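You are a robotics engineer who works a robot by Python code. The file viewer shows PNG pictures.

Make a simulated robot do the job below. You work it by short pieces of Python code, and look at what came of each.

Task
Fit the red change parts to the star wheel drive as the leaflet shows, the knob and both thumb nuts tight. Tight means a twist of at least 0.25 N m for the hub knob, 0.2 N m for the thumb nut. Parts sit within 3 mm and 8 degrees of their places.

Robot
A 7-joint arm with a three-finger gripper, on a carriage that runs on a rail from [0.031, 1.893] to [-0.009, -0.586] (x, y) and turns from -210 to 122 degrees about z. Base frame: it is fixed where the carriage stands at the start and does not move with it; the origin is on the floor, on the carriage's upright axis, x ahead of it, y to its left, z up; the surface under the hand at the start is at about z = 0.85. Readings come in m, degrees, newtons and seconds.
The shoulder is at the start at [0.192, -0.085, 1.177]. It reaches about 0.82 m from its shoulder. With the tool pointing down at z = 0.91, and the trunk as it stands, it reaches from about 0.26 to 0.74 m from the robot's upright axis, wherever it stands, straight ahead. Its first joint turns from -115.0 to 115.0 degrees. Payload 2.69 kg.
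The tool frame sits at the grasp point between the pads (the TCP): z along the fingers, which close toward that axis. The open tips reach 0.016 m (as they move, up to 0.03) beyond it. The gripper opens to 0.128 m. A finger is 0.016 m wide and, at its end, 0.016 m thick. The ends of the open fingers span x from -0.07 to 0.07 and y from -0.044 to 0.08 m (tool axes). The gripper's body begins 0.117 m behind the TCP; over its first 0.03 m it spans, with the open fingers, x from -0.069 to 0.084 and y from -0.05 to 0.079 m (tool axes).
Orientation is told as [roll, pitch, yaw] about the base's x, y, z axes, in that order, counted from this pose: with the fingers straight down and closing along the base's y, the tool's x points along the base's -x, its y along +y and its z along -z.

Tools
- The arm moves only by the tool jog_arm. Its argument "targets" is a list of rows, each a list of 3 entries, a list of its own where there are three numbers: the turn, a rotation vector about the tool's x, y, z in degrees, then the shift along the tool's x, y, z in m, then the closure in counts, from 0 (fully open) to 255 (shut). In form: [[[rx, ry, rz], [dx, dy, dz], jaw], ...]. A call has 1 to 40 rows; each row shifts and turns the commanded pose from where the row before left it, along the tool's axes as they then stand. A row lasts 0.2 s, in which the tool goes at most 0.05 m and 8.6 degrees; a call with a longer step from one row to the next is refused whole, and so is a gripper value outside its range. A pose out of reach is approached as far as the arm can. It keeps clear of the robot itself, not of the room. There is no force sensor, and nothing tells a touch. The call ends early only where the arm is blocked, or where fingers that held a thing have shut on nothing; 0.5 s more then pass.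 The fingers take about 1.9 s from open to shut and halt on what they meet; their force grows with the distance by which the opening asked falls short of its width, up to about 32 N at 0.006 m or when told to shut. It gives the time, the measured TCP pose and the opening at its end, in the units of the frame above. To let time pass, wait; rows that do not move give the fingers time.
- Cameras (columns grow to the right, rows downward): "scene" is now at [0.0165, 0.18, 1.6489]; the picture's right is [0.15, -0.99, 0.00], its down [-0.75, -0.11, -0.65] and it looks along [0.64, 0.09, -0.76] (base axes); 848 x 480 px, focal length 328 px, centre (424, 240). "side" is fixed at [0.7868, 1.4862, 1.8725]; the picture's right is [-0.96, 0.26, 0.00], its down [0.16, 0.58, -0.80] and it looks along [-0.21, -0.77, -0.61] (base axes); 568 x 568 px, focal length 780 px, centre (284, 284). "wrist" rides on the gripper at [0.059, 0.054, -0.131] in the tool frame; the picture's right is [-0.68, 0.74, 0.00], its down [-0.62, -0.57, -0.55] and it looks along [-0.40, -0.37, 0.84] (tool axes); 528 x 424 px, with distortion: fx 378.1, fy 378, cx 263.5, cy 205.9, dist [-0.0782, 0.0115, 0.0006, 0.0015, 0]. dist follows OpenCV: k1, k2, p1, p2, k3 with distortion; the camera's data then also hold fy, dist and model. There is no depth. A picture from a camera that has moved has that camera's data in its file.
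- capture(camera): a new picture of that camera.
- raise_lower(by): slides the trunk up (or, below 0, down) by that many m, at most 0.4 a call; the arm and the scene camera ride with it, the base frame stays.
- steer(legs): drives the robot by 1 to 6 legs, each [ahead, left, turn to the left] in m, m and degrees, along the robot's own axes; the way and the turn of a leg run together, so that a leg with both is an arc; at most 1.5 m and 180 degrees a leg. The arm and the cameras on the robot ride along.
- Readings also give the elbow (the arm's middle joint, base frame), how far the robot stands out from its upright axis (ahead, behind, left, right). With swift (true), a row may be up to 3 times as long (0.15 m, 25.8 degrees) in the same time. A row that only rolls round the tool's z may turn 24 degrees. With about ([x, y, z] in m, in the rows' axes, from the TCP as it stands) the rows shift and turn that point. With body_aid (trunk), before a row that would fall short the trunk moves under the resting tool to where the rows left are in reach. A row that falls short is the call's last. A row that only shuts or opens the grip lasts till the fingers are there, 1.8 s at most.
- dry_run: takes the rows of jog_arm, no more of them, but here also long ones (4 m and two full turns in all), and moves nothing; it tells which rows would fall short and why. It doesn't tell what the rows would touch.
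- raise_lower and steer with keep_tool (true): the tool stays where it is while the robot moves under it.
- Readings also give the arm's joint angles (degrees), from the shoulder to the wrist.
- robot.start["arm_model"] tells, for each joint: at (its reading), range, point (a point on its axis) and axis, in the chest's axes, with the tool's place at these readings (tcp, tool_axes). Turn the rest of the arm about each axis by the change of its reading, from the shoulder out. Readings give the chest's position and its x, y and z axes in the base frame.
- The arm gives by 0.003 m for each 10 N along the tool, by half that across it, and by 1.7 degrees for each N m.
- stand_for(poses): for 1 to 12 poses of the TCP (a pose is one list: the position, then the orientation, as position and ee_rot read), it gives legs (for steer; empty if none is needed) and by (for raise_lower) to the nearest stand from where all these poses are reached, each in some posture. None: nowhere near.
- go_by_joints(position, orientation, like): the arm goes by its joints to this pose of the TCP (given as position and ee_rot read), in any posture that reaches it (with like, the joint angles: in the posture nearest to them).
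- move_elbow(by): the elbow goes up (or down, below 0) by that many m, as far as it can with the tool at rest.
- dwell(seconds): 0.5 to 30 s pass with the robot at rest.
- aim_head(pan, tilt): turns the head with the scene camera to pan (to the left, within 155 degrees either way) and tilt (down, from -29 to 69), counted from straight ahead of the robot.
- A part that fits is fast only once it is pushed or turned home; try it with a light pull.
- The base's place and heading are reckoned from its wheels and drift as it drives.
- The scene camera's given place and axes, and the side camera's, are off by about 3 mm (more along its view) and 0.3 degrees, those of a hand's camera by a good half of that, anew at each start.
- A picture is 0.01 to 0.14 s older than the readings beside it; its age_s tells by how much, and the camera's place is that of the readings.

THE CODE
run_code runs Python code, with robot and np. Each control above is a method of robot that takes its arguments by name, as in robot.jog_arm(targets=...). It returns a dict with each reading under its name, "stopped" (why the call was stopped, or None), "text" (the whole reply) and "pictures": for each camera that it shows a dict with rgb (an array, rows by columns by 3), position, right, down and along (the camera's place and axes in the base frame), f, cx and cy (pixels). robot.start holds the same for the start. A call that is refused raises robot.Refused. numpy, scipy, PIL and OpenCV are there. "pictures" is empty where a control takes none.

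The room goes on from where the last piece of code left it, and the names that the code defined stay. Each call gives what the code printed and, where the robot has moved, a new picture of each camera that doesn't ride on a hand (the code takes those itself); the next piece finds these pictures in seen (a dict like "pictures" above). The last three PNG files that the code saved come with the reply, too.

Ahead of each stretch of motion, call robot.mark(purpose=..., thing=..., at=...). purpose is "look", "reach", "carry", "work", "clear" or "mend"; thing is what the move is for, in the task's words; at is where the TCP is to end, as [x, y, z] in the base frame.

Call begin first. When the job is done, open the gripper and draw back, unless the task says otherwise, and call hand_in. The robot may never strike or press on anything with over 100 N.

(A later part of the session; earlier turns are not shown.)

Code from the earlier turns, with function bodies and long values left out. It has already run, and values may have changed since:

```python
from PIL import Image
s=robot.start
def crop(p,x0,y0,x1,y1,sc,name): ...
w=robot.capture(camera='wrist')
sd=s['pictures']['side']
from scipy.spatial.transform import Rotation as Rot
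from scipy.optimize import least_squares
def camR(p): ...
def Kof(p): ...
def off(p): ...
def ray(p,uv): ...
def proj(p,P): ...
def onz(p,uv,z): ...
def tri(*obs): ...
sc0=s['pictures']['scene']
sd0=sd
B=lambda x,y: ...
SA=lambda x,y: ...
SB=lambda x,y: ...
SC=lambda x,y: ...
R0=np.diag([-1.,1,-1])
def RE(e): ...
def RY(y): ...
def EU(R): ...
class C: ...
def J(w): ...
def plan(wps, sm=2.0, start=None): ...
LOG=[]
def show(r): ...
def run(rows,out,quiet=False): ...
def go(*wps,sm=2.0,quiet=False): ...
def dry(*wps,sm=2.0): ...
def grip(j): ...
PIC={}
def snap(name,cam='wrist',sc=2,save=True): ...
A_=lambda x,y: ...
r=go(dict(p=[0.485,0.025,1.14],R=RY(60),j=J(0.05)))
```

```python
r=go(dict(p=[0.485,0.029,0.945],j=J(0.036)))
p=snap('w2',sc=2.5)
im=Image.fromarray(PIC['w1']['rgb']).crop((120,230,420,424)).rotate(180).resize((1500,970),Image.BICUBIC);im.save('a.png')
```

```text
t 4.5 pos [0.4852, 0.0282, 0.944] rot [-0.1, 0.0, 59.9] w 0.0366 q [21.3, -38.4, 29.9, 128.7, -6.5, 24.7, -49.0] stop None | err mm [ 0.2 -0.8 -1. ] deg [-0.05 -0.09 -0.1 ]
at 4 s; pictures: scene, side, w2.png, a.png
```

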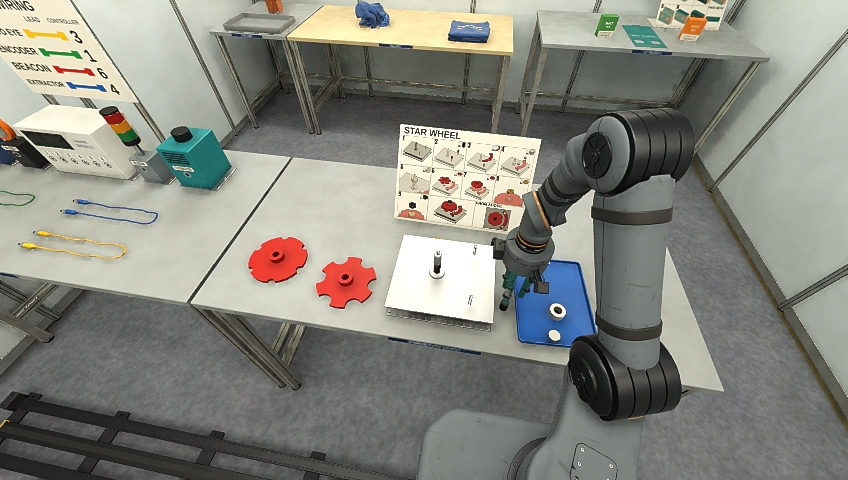

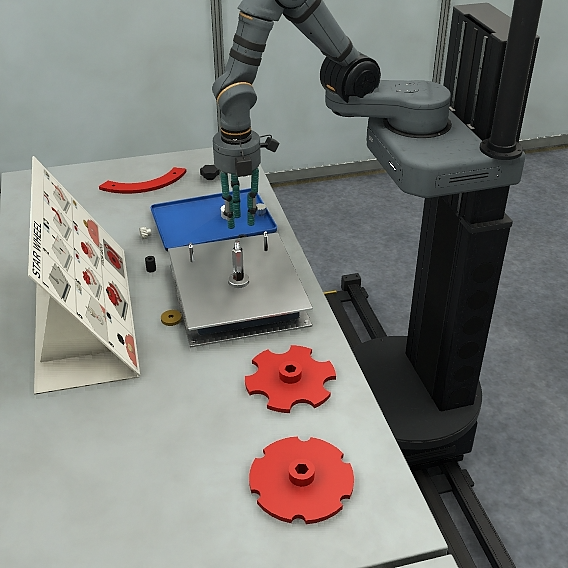

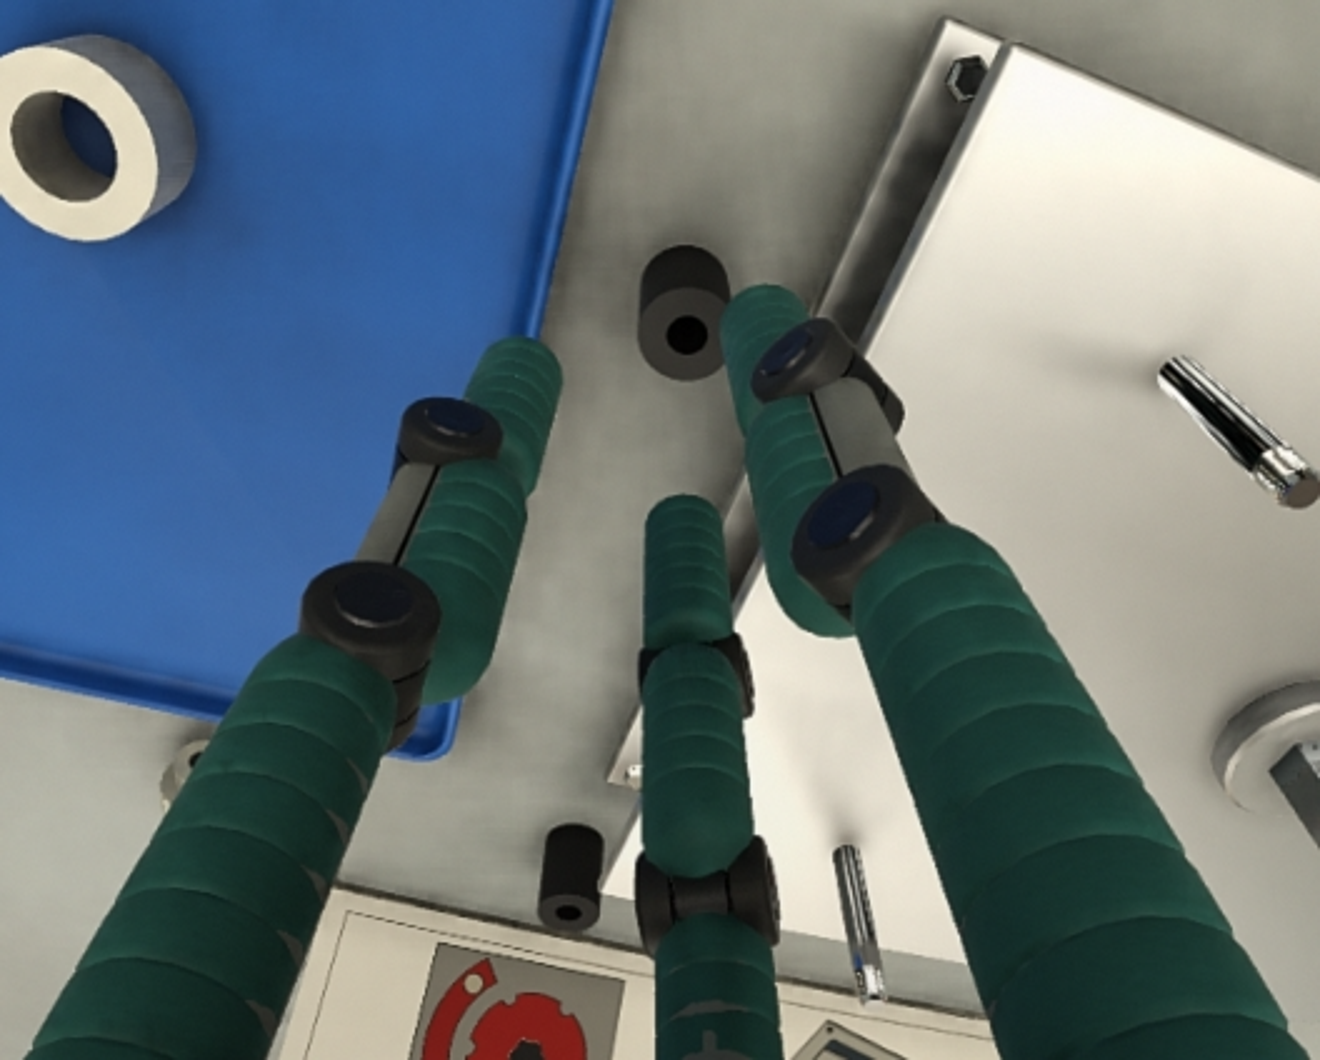

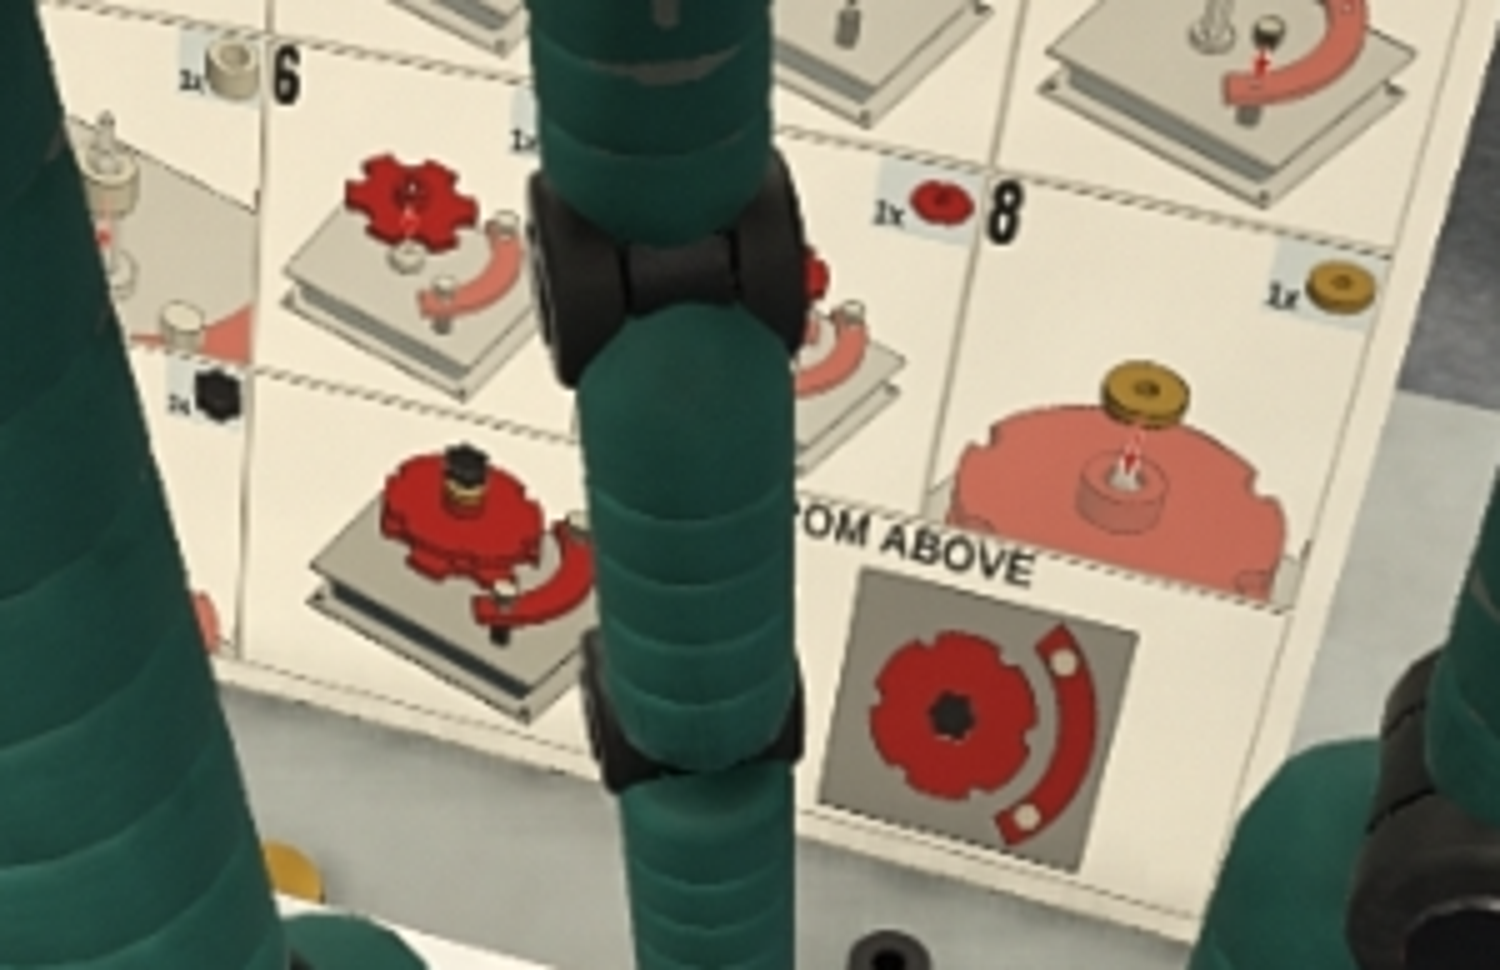

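```python
from scipy.ndimage import map_coordinates, gaussian_filter
from PIL import ImageDraw
def circ(c,r,a,R=np.eye(3)): return np.array(c)+r*np.stack([np.cos(a),np.sin(a),0*a],1)@R.T
def edges(p,uv,nrm,rng=2.5,sign=0,chan=None):
    img=np.asarray(p['rgb'],float)
    if chan is not None: img=(img@np.array(chan,float))[...,None]
    ts=np.arange(-rng-0.5,rng+0.51,0.125)
    pts=uv[:,None,:]+ts[None,:,None]*nrm[:,None,:]-0.5
    v=np.stack([map_coordinates(gaussian_filter(img[...,k],0.6),[pts[...,1],pts[...,0]],order=3,mode='nearest') for k in range(img.shape[2])],-1)
    d=v[:,8:]-v[:,:-8];t=ts[4:-4]
    g=np.linalg.norm(d,axis=2) if sign==0 else sign*d.sum(2)
    i=g.argmax(1);h,w_=img.shape[:2]
    ok=(i>0)&(i<len(t)-1)&(uv[:,0]>2)&(uv[:,0]<w_-2)&(uv[:,1]>2)&(uv[:,1]<h-2)
    return uv+t[i][:,None]*nrm,g.max(1)*ok
def fitcurve(p,fn,x0,rngs=(4,2.5,1.5),sign=0,chan=None,thr=4,prior=None):
    # fn(x)->(points,tangent points)
    x=np.array(x0,float)
    for rg in rngs:
        P,Q=fn(x);uv=proj(p,P);t=proj(p,Q)-uv;t/=np.linalg.norm(t,axis=1)[:,None];n=np.stack([-t[:,1],t[:,0]],1)
        e,g=edges(p,uv,n,rg,sign,chan);m=g>thr
        f=lambda y:np.r_[((proj(p,fn(y)[0])-e)*n).sum(1)[m],prior(y) if prior else []]
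        res=least_squares(f,x,loss='cauchy',f_scale=0.3,x_scale=1e-3);x=res.x
    return x,np.median(np.abs(res.fun)),int(m.sum())
def fitc(p,c,r,arc=(0,360),fixr=False,**k):
    a=np.radians(np.linspace(arc[0],arc[1],72));z=c[2]
    if fixr:
        x,e,n=fitcurve(p,lambda x:(circ([x[0],x[1],z],r,a),circ([x[0],x[1],z],r,a+.01)),c[:2],**k);x=np.r_[x,r]
    else: x,e,n=fitcurve(p,lambda x:(circ([x[0],x[1],z],x[2],a),circ([x[0],x[1],z],x[2],a+.01)),[c[0],c[1],r],**k)
    c=np.array([x[0],x[1],z]);return c,x[2],proj(p,c)[0],round(e,2),n
def zoom(p,c,half,sc,curves=(),gamma=1.0,dots=()):
    x0,y0=int(c[0]-half),int(c[1]-half)
    a=(255*(np.asarray(p['rgb'])/255.)**gamma).astype(np.uint8)
    im=Image.fromarray(a).crop((x0,y0,x0+2*half,y0+2*half)).resize((int(2*half*sc),)*2,Image.BICUBIC);d=ImageDraw.Draw(im)
    for P in curves:
        for u in (proj(p,P)-[x0,y0])*sc: d.ellipse([u[0]-1,u[1]-1,u[0]+1,u[1]+1],fill=(0,255,0))
    for P in dots:
        u=((proj(p,P)-[x0,y0])*sc)[0];d.ellipse([u[0]-3,u[1]-3,u[0]+3,u[1]+3],fill=(255,0,255))
    d.text((3,3),f'{x0},{y0} x{sc}',fill=(255,0,255));return im
def sheet(ims,name,cols=3):
    w_=max(i.width for i in ims);h=max(i.height for i in ims);cols=min(cols,len(ims));o=Image.new('RGB',(w_*cols,h*((len(ims)+cols-1)//cols)))
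    for k,i in enumerate(ims): o.paste(i,(w_*(k%cols),h*(k//cols)))
    o.save(name)
AA=np.radians(np.arange(0,360,10))
w1,w2=PIC['w1'],PIC['w2']
F=lambda x,y:(x/2.5,y/2.5)
OBS={}
ims=[]
for nm,a,b,r_ in [('spN',F(683,151),F(687,335),0.0045),('spF',F(605,577),F(568,913),0.0045),('collar',F(344,44),F(64,146),0.011),('studN',F(980,191),F(1301,490),0.003)]:
    X,e=tri((w1,a),(w2,b));o=[]
    for k,p,uv in (('w1',w1,a),('w2',w2,b)):
        c,rr,u,e,n=fitc(p,onz(p,uv,X[2]),r_,rngs=(2,1.5,1));o.append((p,u));print(' ',nm,k,c,round(rr*2e3,2),u,e,n);OBS[(k,nm)]=u
        ims.append(zoom(p,u,30,6,[circ(c,rr,AA)],0.7))
    print(nm,*tri(*o))
print(fitc(w2,[0.485,0.03,0.875],0.010))
sheet(ims,'a.png',4)
```

```text
spN w1 [0.4848 0.0338 0.8796] 8.85 [273.2194  60.6108] 0.01 72
  spN w2 [0.4844 0.0349 0.8796] 9.11 [274.8908 134.1981] 0.01 72
spN [0.4847 0.0344 0.8792] [0.0006 0.0006]
  spF w1 [0.699  0.0615 0.8812] 8.49 [242.2107 231.3185] 0.01 72
  spF w2 [0.6981 0.0622 0.8812] 8.87 [227.414  365.2256] 0.02 72
spF [0.6997 0.0621 0.8801] [0.0004 0.0004]
  collar w1 [ 0.4864 -0.1064  0.8679] 23.11 [137.7144  17.7346] 0.01 72
  collar w2 [ 0.4865 -0.1067  0.8679] 23.51 [25.6506 59.2814] 0.02 72
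collar [ 0.4862 -0.1062  0.8688] [0. 0.]
  studN w1 [0.4531 0.1279 0.9485] 7.58 [391.685   76.7368] 0.09 63
  studN w2 [0.4522 0.1289 0.9485] 7.0 [521.6851 196.3654] 0.14 31
studN [0.4524 0.1277 0.9495] [0.0006 0.0006]
(array([0.4849, 0.0302, 0.875 ]), np.float64(0.009812405554696074), array([266.6068, 129.5273]), np.float64(0.5), 21)
at 4 s; pictures: a.png
```

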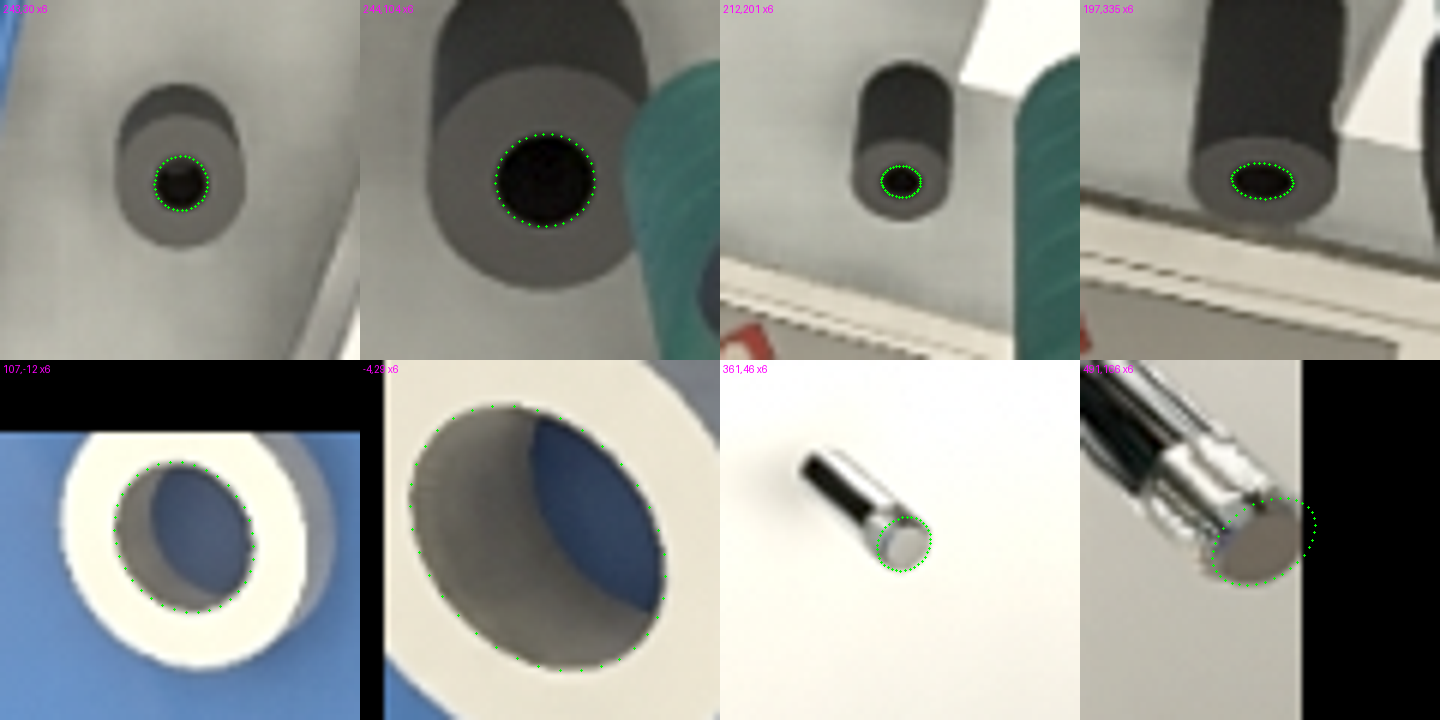

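```python
ts_,Rs_=[],[]
for k in ('w0','w1','w2'):
    p=PIC[k];R=RE(p['read']['ee_rot']);ts_.append(R.T@(p['position']-np.array(p['read']['position'])));Rs_.append(R.T@camR(p).T);print(ts_[-1])
HT=np.mean(ts_,0);HR=Rot.from_matrix(np.array(Rs_)).mean().as_matrix();print(HT,HR)
def toolcam(p,h=np.zeros(6)):
    q=dict(p);R=Rot.from_rotvec(h[3:]).as_matrix()@HR;q['position']=HT+h[:3];q['right'],q['down'],q['along']=R.T;return q
FA=np.radians([90,210,330])
def fing(w,rf=0.008): return [(w/2+rf)*np.array([np.cos(a),np.sin(a),0]) for a in FA]
ims=[]
for k,zt in (('w0',0.016),('w1',0.030),('w2',0.030)):
    q=toolcam(PIC[k]);wd=PIC[k]['read']['gripper_width']
    for f in fing(wd):
        ims.append(zoom(q,proj(q,f+[0,0,zt-0.01])[0],40,5,[circ(f+[0,0,zt],0.008,AA),circ(f+[0,0,zt-0.025],0.008,AA)]))
sheet(ims,'a.png')
```

```text
[ 0.0574  0.0532 -0.1327]
[ 0.0589  0.0526 -0.132 ]
[ 0.0587  0.0544 -0.1317]
[ 0.0583  0.0534 -0.1321] [[-0.6762 -0.616  -0.404 ]
 [ 0.7367 -0.5657 -0.3706]
 [-0.0002 -0.5482  0.8364]]
at 4 s; pictures: a.png
```

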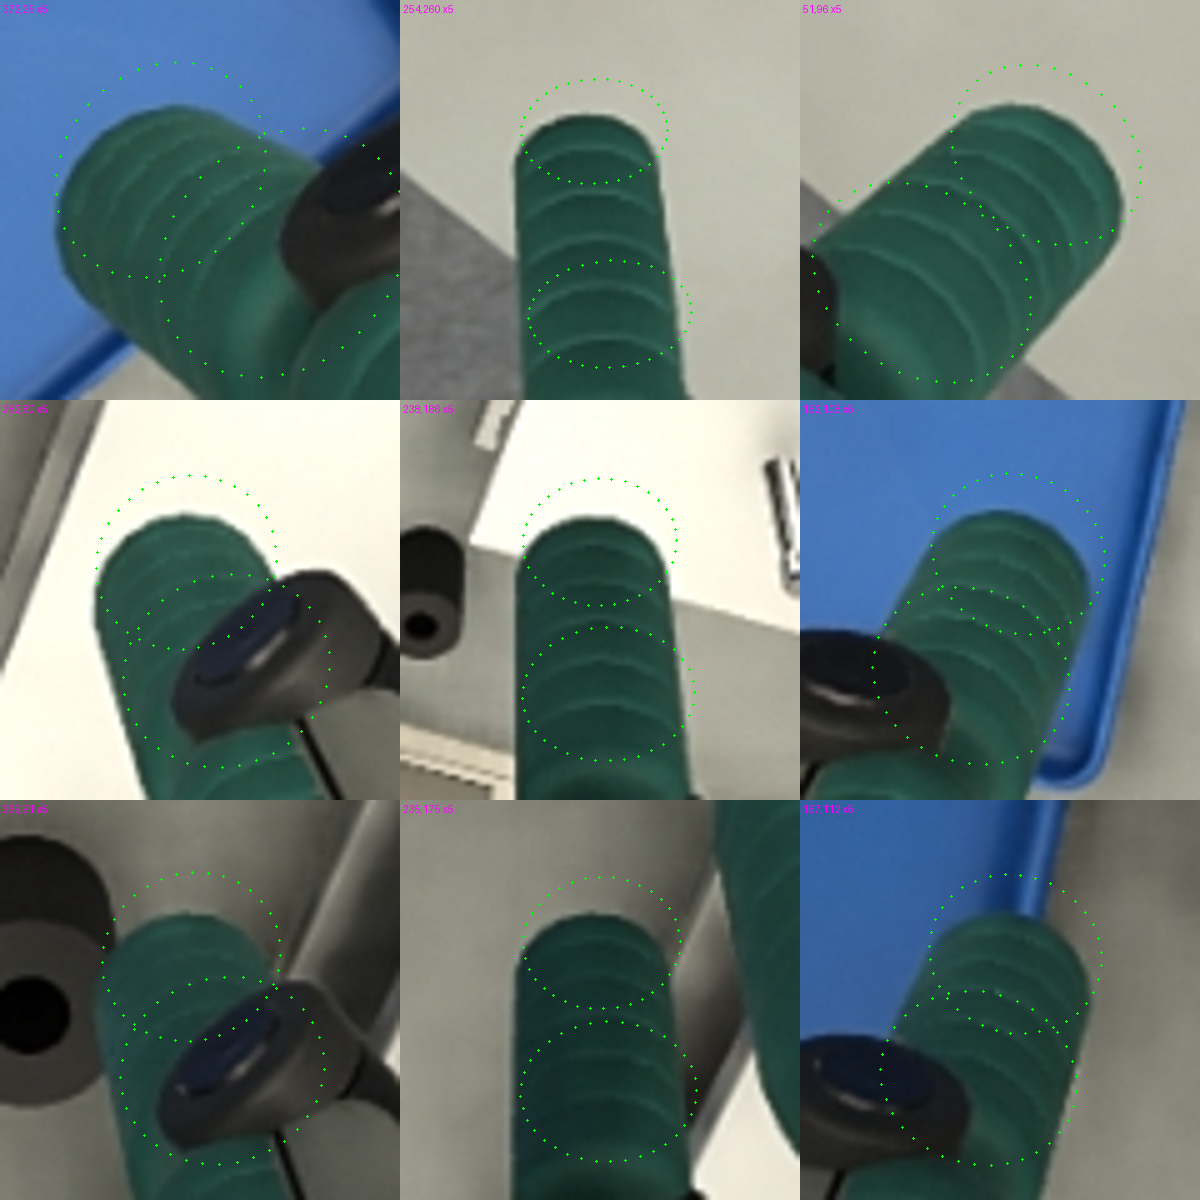

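```python
for k in ('w0','w1','w2'):
    p=PIC[k];print(p['cmd'][1].T@(p['position']-p['cmd'][0]), np.degrees(Rot.from_matrix(p['cmd'][1].T@camR(p).T@HR.T).as_rotvec()))
HT=np.array([0.0588,0.0539,-0.1314])
def fsil(q,f,rf,zt,L=(0.003,0.022)):
    d=f[:2]-q['position'][:2];D=np.linalg.norm(d);b=np.arctan2(-d[1],-d[0]);al=np.arccos(rf/D)
    zs=np.linspace(zt-L[1],zt-L[0],14);a=np.linspace(b-al*0.8,b+al*0.8,20)
    s1=np.array([f+[rf*np.cos(b-al),rf*np.sin(b-al),z] for z in zs]);s2=np.array([f+[rf*np.cos(b+al),rf*np.sin(b+al),z] for z in zs[::-1]])
    return np.r_[s1,circ(f+[0,0,zt],rf,a),s2],np.r_[s1+[0,0,1e-4],circ(f+[0,0,zt],rf,a+.01),s2-[0,0,1e-4]]
keys=['w0','w1','w2']
def model(x,i):
    p=PIC[keys[i]];q=toolcam(p,x[:6]);o=[fsil(q,f,x[6],x[7+i]) for f in fing(p['read']['gripper_width']+x[10+i])]
    return proj(q,np.concatenate([a for a,b in o])),proj(q,np.concatenate([b for a,b in o]))
x=np.r_[0.0015,0,0,0,0,0,0.008,0.010,0.024,0.024,0,0,0]
for rg in (7,4,2.5,2):
    D=[]
    for i in range(3):
        uv,t=model(x,i);t=t-uv;t/=np.linalg.norm(t,axis=1)[:,None];n=np.stack([-t[:,1],t[:,0]],1);e,g=edges(PIC[keys[i]],uv,n,rg);D.append((e,n,g>18))
    f=lambda y:np.concatenate([((model(y,i)[0]-e)*n).sum(1)[m] for i,(e,n,m) in enumerate(D)]+[y[:3]/0.002*.5,y[3:6]/0.003*.5,y[10:]/0.0005*.5])
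    res=least_squares(f,x,loss='soft_l1',f_scale=0.2,x_scale=1e-3);x=res.x;print(x*1e3,np.median(abs(res.fun)),len(res.fun))
HE=x[:6].copy()
ims=[]
for i,k in enumerate(keys):
    q=toolcam(PIC[k],HE)
    for f in fing(PIC[k]['read']['gripper_width']+x[10+i]):
        ims.append(zoom(q,proj(q,f+[0,0,x[7+i]-0.01])[0],40,5,[fsil(q,f,x[6],x[7+i])[0]]))
sheet(ims,'a.png')
```

```text
[ 0.0574  0.0532 -0.1327] [-0.0381 -0.0644 -0.011 ]
[ 0.0594  0.0547 -0.1331] [0.1169 0.0606 0.0785]
[ 0.0592  0.0542 -0.1306] [ 0.1211 -0.096   0.0326]
[ 1.2706 -0.1099  0.     -7.7308 -2.5769 -6.4893  7.8818 13.3259 26.853  26.9949 -0.1066  0.1012  0.1058] 0.28774331109943463 388
[ 0.776   1.3182  0.      0.376  -0.7817 -3.4419  7.8337 13.3421 27.0157 27.051  -0.088   0.4196 -0.0887] 0.19854135192129468 386
[ 0.8104  1.342   0.      0.4521 -1.014  -3.369   7.8299 13.3514 27.0221 27.0049 -0.0737  0.414  -0.156 ] 0.16899254817239484 383
[ 0.819   1.3122  0.      0.2816 -1.016  -3.4567  7.828  13.3689 27.0354 27.0313 -0.0825  0.4139 -0.1243] 0.14631250367923704 382
at 4 s; pictures: a.png
```

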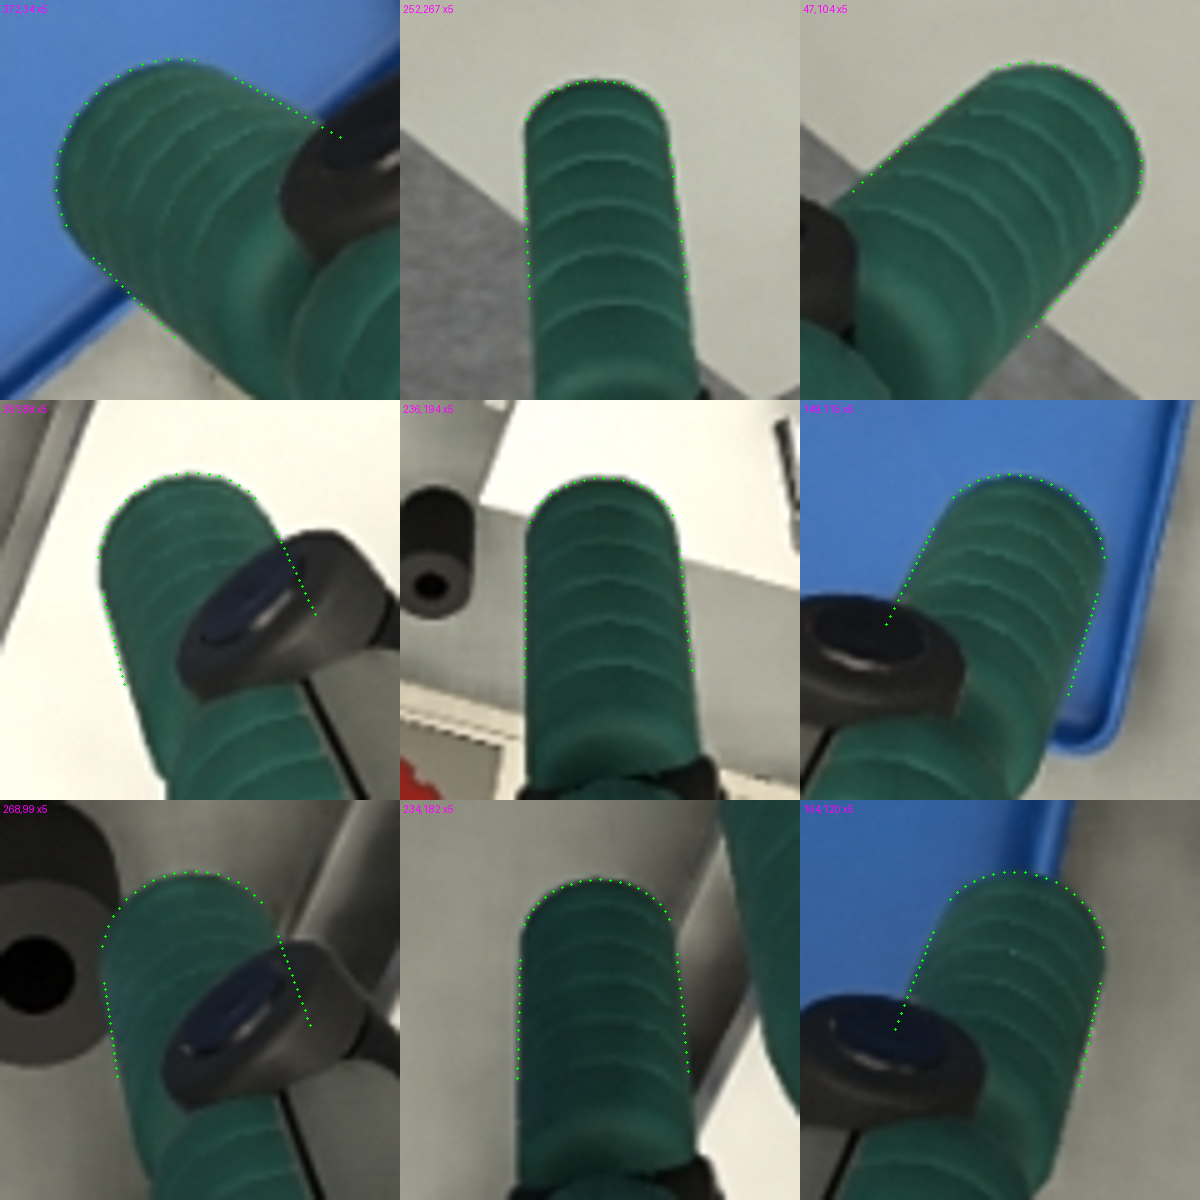

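```python
def tcp_of(p):
    Rc=camR(p).T@HR.T;pc=np.array(p['position'])-Rc@HT
    R=Rot.from_matrix(np.array([Rc,RE(p['read']['ee_rot'])])).mean().as_matrix()
    return (pc+np.array(p['read']['position']))/2,R
def wc(p,pose=None):
    if isinstance(p,str): p=PIC[p]
    t,R=pose if pose else p.get('pose',tcp_of(p));q=toolcam(p,HE);q['position']=t+R@q['position']
    for k in('right','down','along'): q[k]=R@q[k]
    q['tcp']=t;q['R']=R;return q
def az(p,c): d=np.array(p['position'])[:2]-np.array(c)[:2];return np.degrees(np.arctan2(d[1],d[0]))
def fitz(p,c,r,span=60,**k):
    a=np.radians(az(p,c)+np.linspace(-span,span,40))
    x,e,n=fitcurve(p,lambda x:(circ([c[0],c[1],x[0]],r,a),circ([c[0],c[1],x[0]],r,a+.01)),[c[2]],**k);return x[0],e,n
LM={}
for nm in('spN','spF','collar'):
    LM[nm],e=tri(*[(wc(k),OBS[(k,nm)]) for k in('w1','w2')]);print(nm,LM[nm],e)
q=wc('w2');c=onz(q,OBS[('w2','spN')],LM['spN'][2]);print(c,q['tcp'],c-q['tcp'])
a0=az(q,c);o=fitc(q,c,0.0105,arc=(a0+100,a0+230));print(o)
print(fitz(q,[c[0],c[1],0.849],o[1]))
c=onz(q,OBS[('w2','collar')],LM['collar'][2]);o=fitc(q,c,0.021);print(o,fitz(q,[c[0],c[1],0.85],o[1],span=40))
sheet([zoom(q,F(1230,430),50,7),zoom(wc('w1'),F(1090,460),50,7),zoom(q,F(860,925),50,7),zoom(q,F(200,770),50,7)],'a.png',2)
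```

```text
spN [0.4834 0.0352 0.8781] [0.0001 0.0001]
spF [0.6984 0.0636 0.8798] [0.0005 0.0005]
collar [ 0.4839 -0.1037  0.8728] [0.0004 0.0004]
[0.4835 0.0351 0.8781] [0.4851 0.0285 0.9442] [-0.0016  0.0066 -0.0661]
(array([0.4838, 0.0351, 0.8781]), np.float64(0.01088881159787063), array([274.8152, 134.648 ]), np.float64(0.12), 72)
(np.float64(0.8472804573532996), np.float64(0.12181294911603383), 40)
(array([ 0.4836, -0.1039,  0.8728]), np.float64(0.020133917589627723), array([25.6642, 59.2886]), np.float64(0.12), 52) (np.float64(0.8527840557569129), np.float64(0.12144917953699699), 40)
at 4 s; pictures: a.png
```

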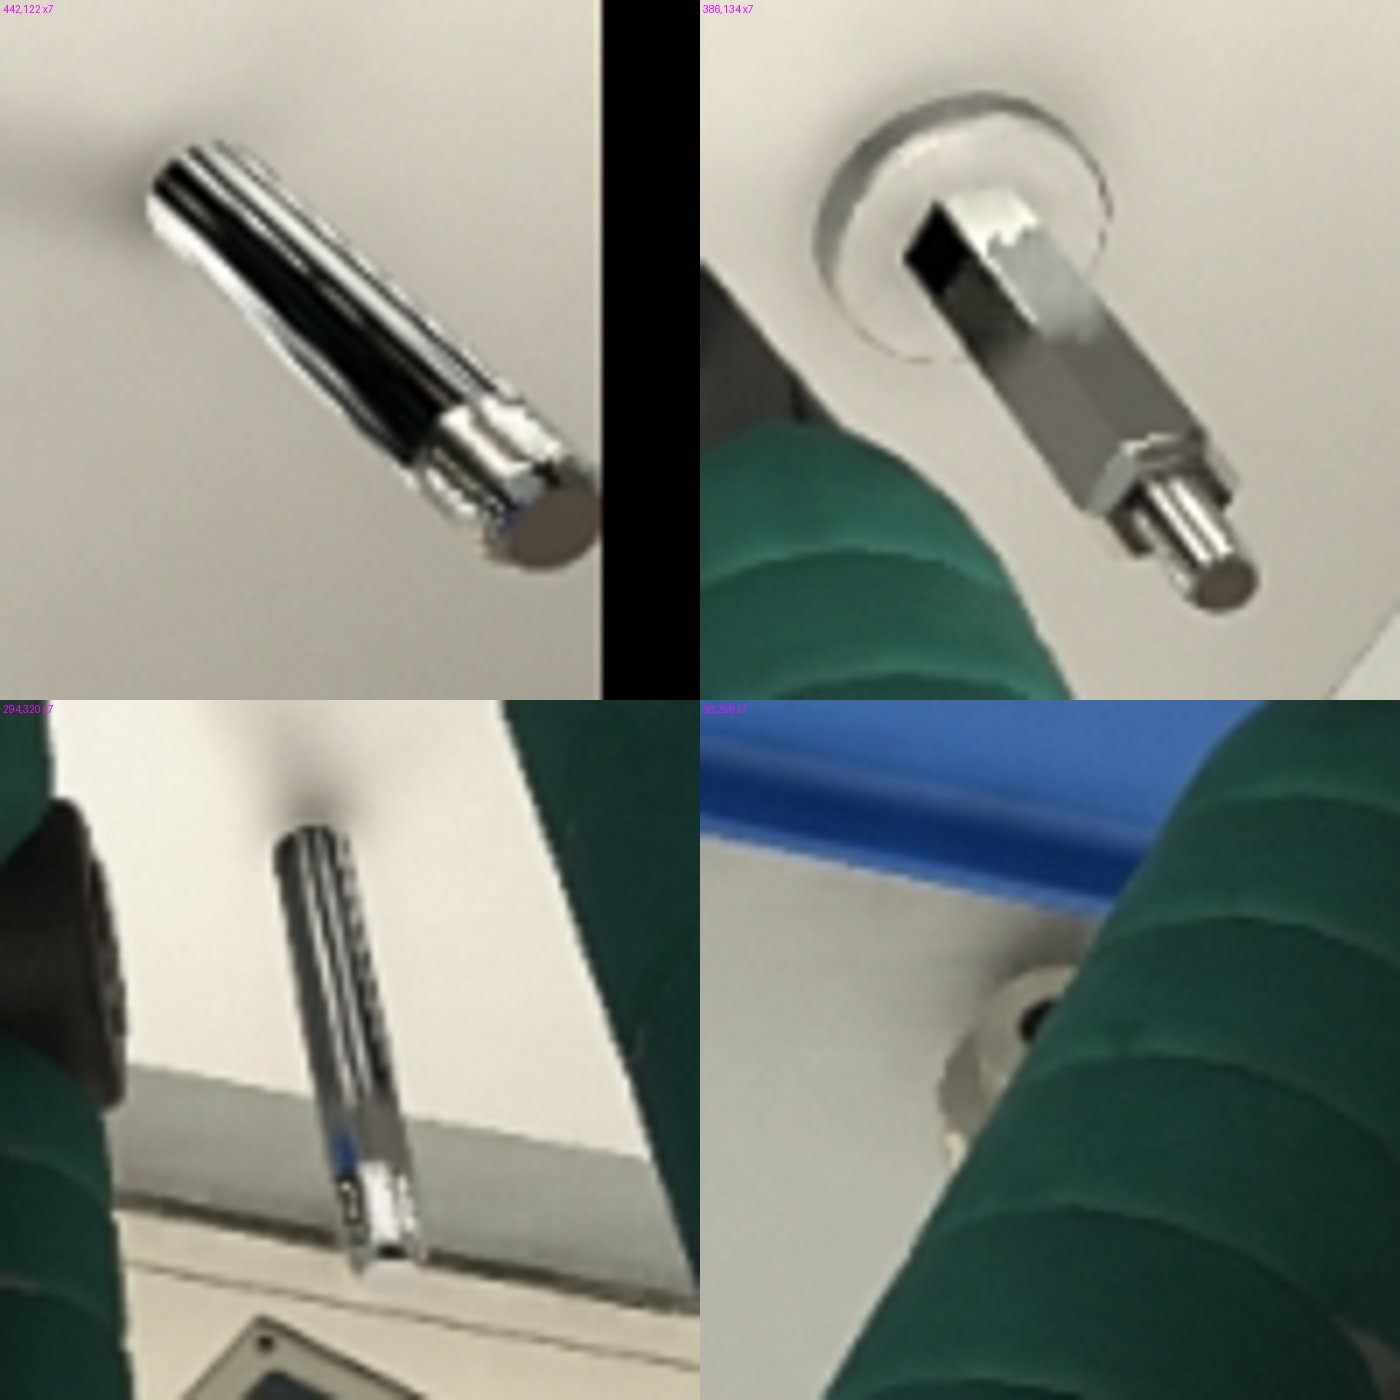

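```python
robot.mark(purpose='reach',thing='near spacer',at=[0.4835,0.0352,0.891])
r=go(dict(p=[0.4835,0.0352,0.918],v=0.02),dict(p=[0.4835,0.0352,0.891],v=0.015))
p=snap('w3',save=False);q=wc('w3');o=fitc(q,[0.4835,0.0351,0.879],0.0046);print(o,o[0]-q['tcp'])
if np.linalg.norm((o[0]-q['tcp'])[:2])<0.003:
    r=grip(255);p=snap('w4',sc=2.5)
```

```text
t 5.9 pos [0.4841, 0.0358, 0.8929] rot [-0.3, 0.2, 60.0] w 0.0366 q [20.7, -39.1, 40.0, 128.5, -4.7, 13.3, -43.5] stop None | err mm [0.6 0.6 1.9] deg [-0.32 -0.16  0.  ]
(array([0.4838, 0.0346, 0.879 ]), np.float64(0.004578747080231705), array([260.6426, 177.9315]), np.float64(0.01), 72) [-0.0005 -0.001  -0.0138]
t 6.9 pos [0.4838, 0.035, 0.893] rot [-0.2, -0.1, 60.0] w 0.0211 q [20.9, -39.1, 40.0, 128.6, -4.3, 13.1, -44.0] stop None | err mm [ 0.3 -0.2  2. ] deg [-0.01 -0.22 -0.  ]
at 7 s; pictures: scene, side, w4.png
```

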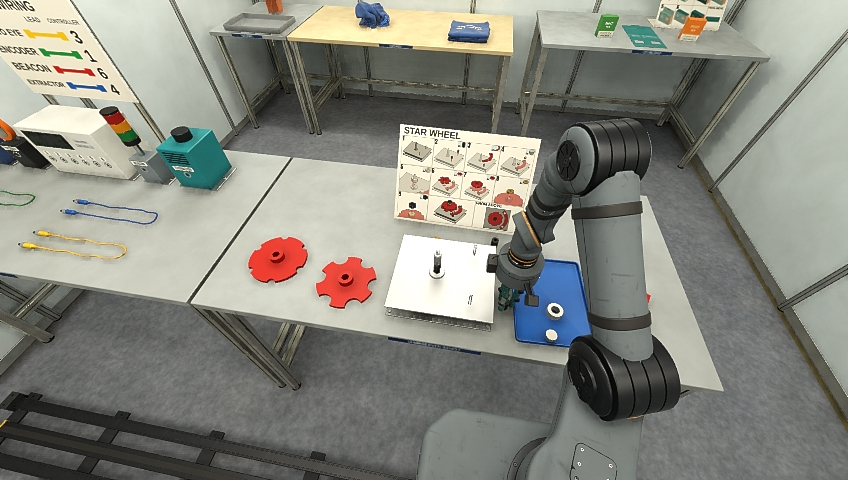

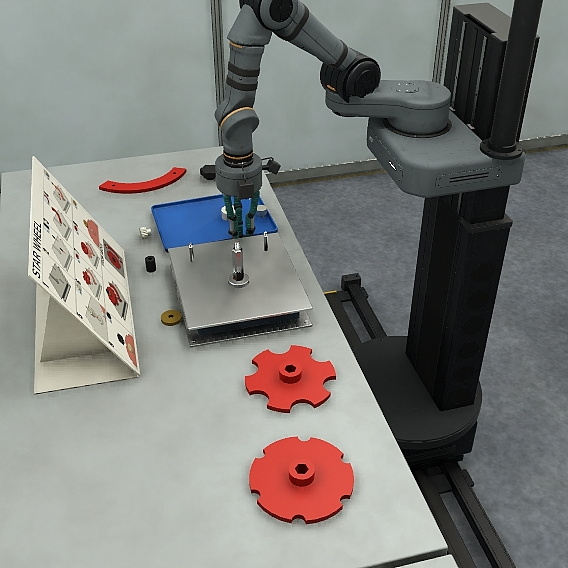

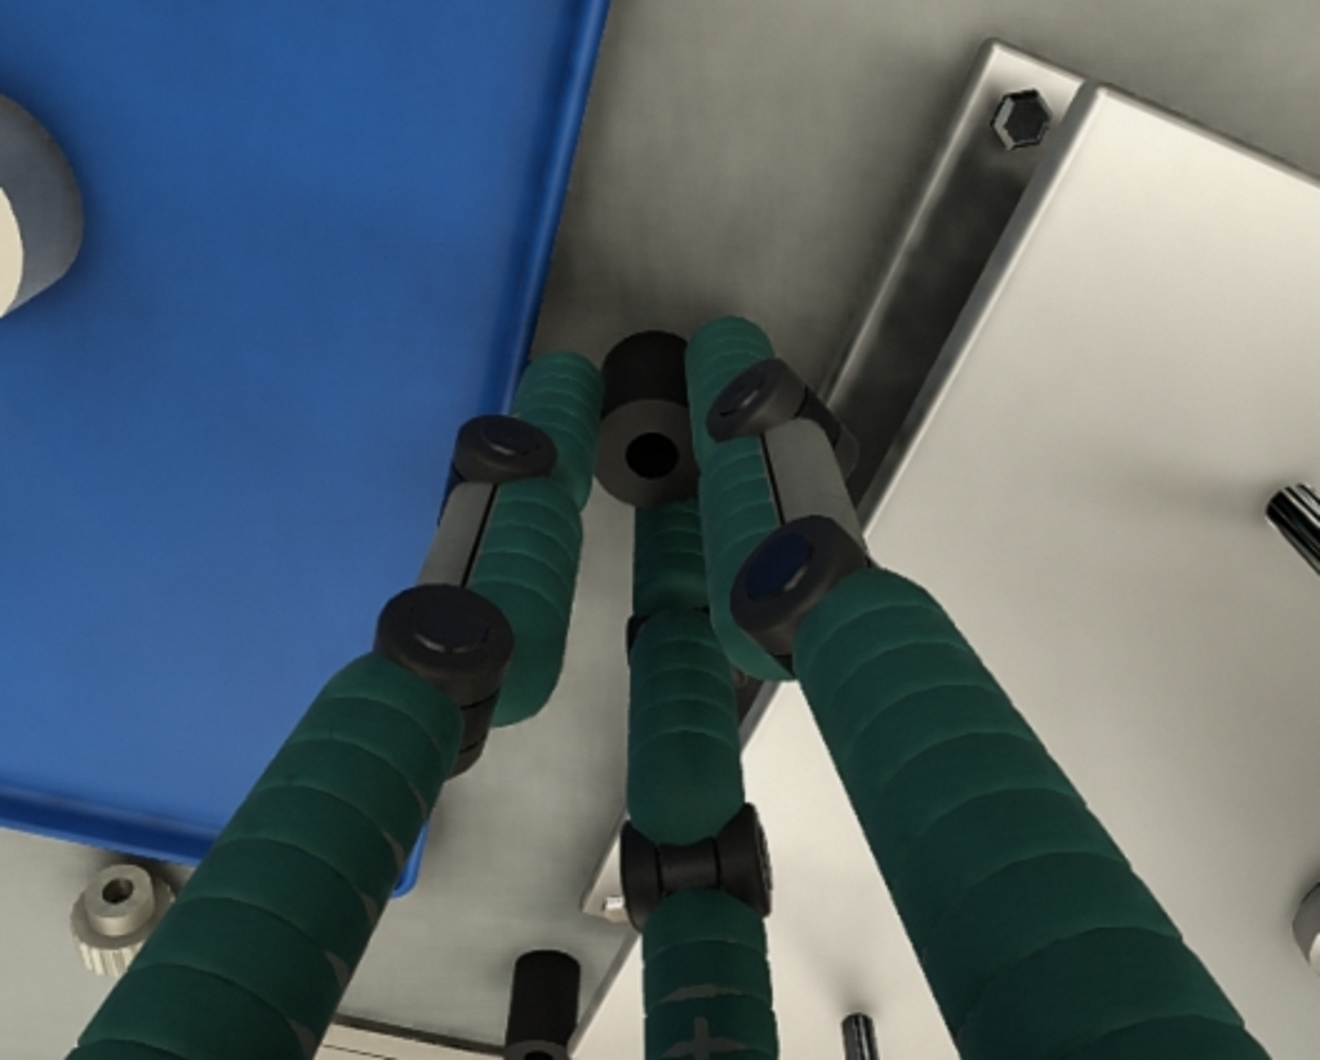

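```python
sheet([zoom(sc0,(545,305),58,6),zoom(seen['scene'],(545,305),58,6),zoom(sd0,(215,215),70,5),zoom(seen['side'],(215,215),70,5)],'a.png',2)
crop(PIC['w3'],0,0,528,424,2.5,'b.png')
print(r['text'])
```

```text
clock: 6.9
position: [0.4838, 0.035, 0.893]
ee_rot: [-0.2, -0.1, 60.0]
gripper_width: 0.0211
joint angles: [20.9, -39.1, 40.0, 128.6, -4.3, 13.1, -44.0]
elbow: [0.4103, 0.0084, 1.3949]
joints allow a turn about the tool's z of: [230.0, -130.0]
trunk travel left (down, up): [-0.814, 0.176]
robot x, y, heading: [-0.0007, 0.0006, 0.1]
stands out: [0.552, 0.219, 2.105, 0.798]
chest position: [-0.0007, -0.0005, 1.1963]
chest axes: [[1.0, 0.0, 0.0004], [0.0, 1.0, 0.0004], [-0.0004, -0.0004, 1.0]]
head pan, tilt: [8.4, 49.6]
at 7 s; pictures: a.png, b.png
```

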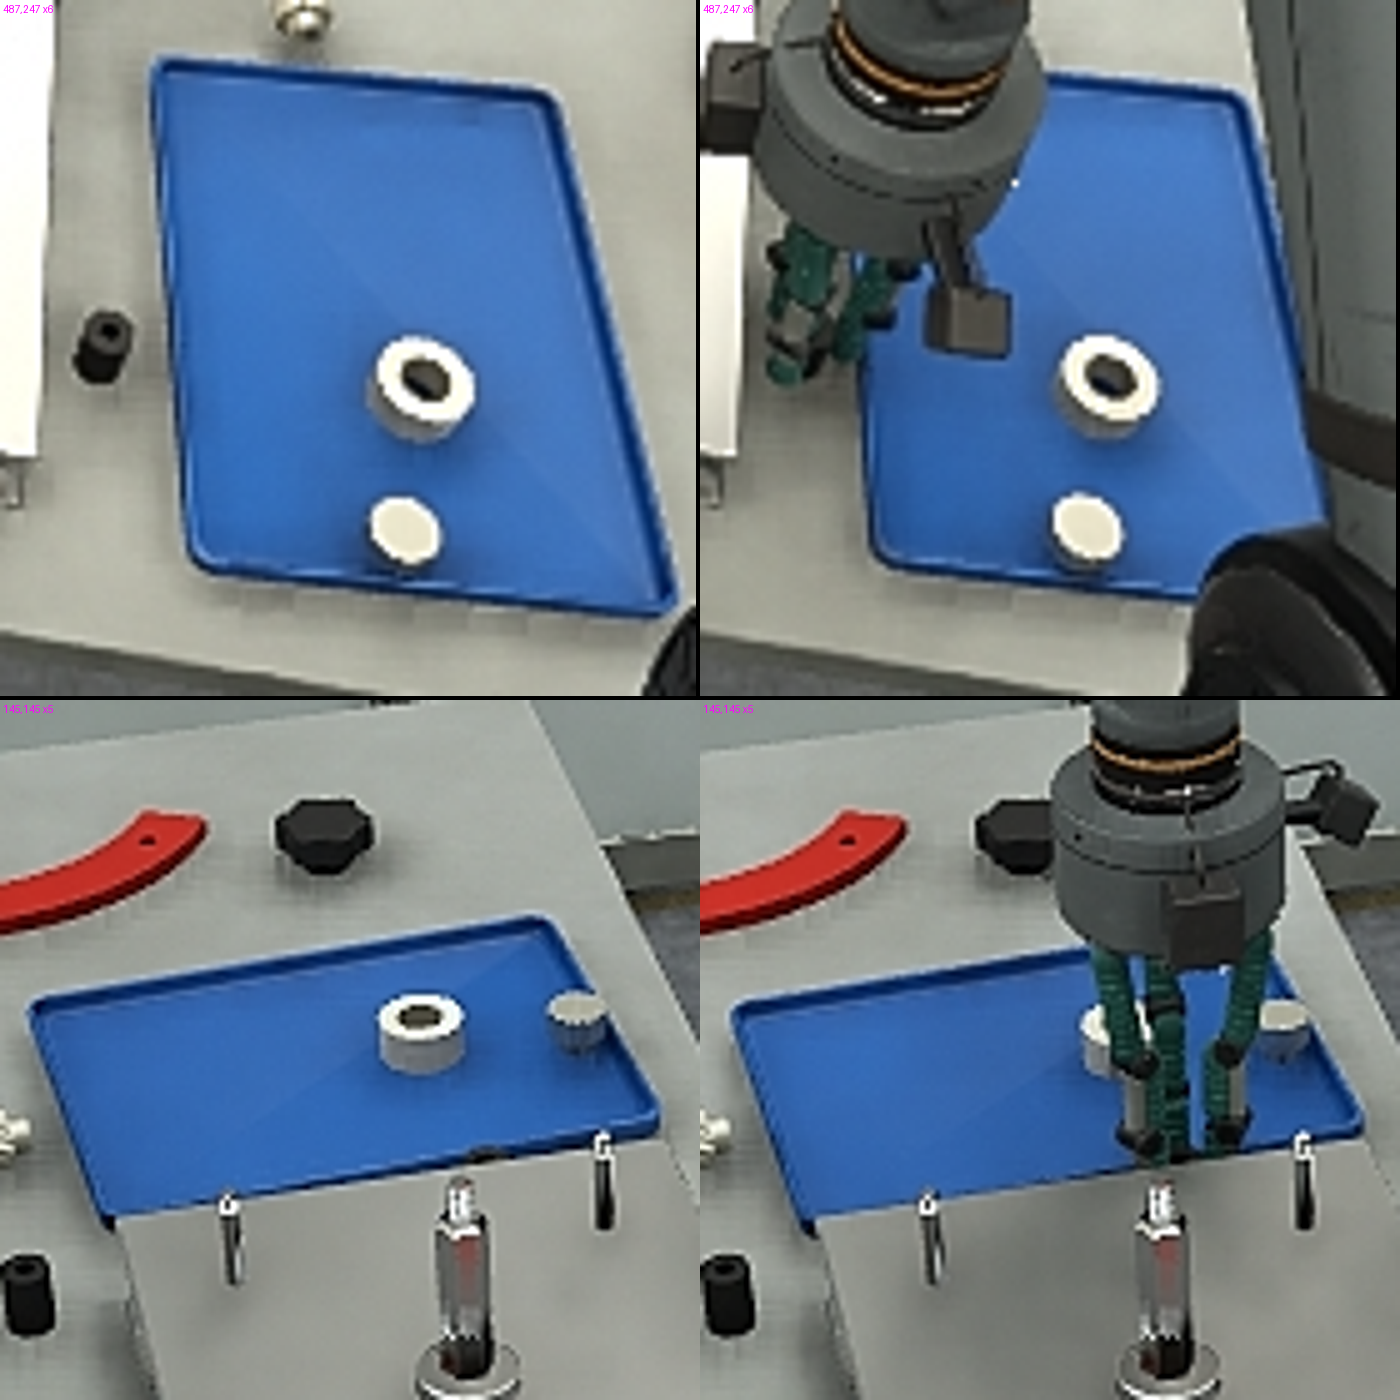

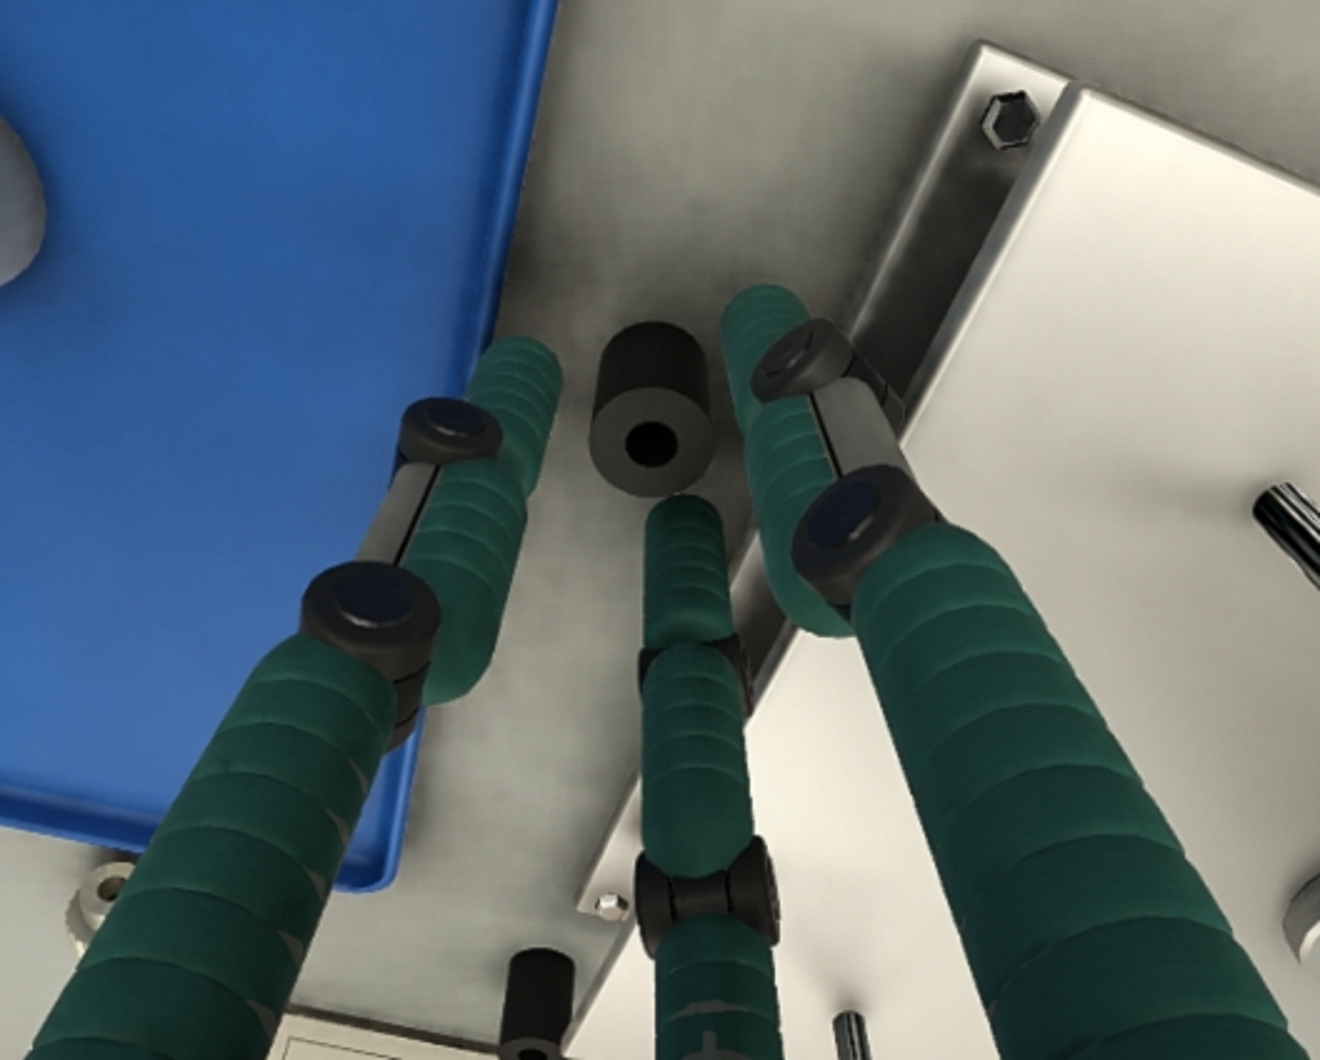

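```python
robot.mark(purpose='carry',thing='near spacer',at=[0.451,0.1285,0.944])
r=go(dict(p=[0.4835,0.0352,0.91],v=0.02),dict(p=[0.4835,0.0352,0.97]),dict(p=[0.468,0.08,1.03]),dict(p=[0.451,0.1285,1.028]))
p=snap('w5',sc=2.5)
```

```text
t 9.1 pos [0.4498, 0.1285, 1.0284] rot [0.0, -0.2, 59.9] w 0.0204 q [8.5, -41.4, 14.0, 126.6, -11.8, 45.7, -39.0] stop None | err mm [-1.2  0.   0.4] deg [ 0.17 -0.1  -0.1 ]
at 9 s; pictures: scene, side, w5.png
```

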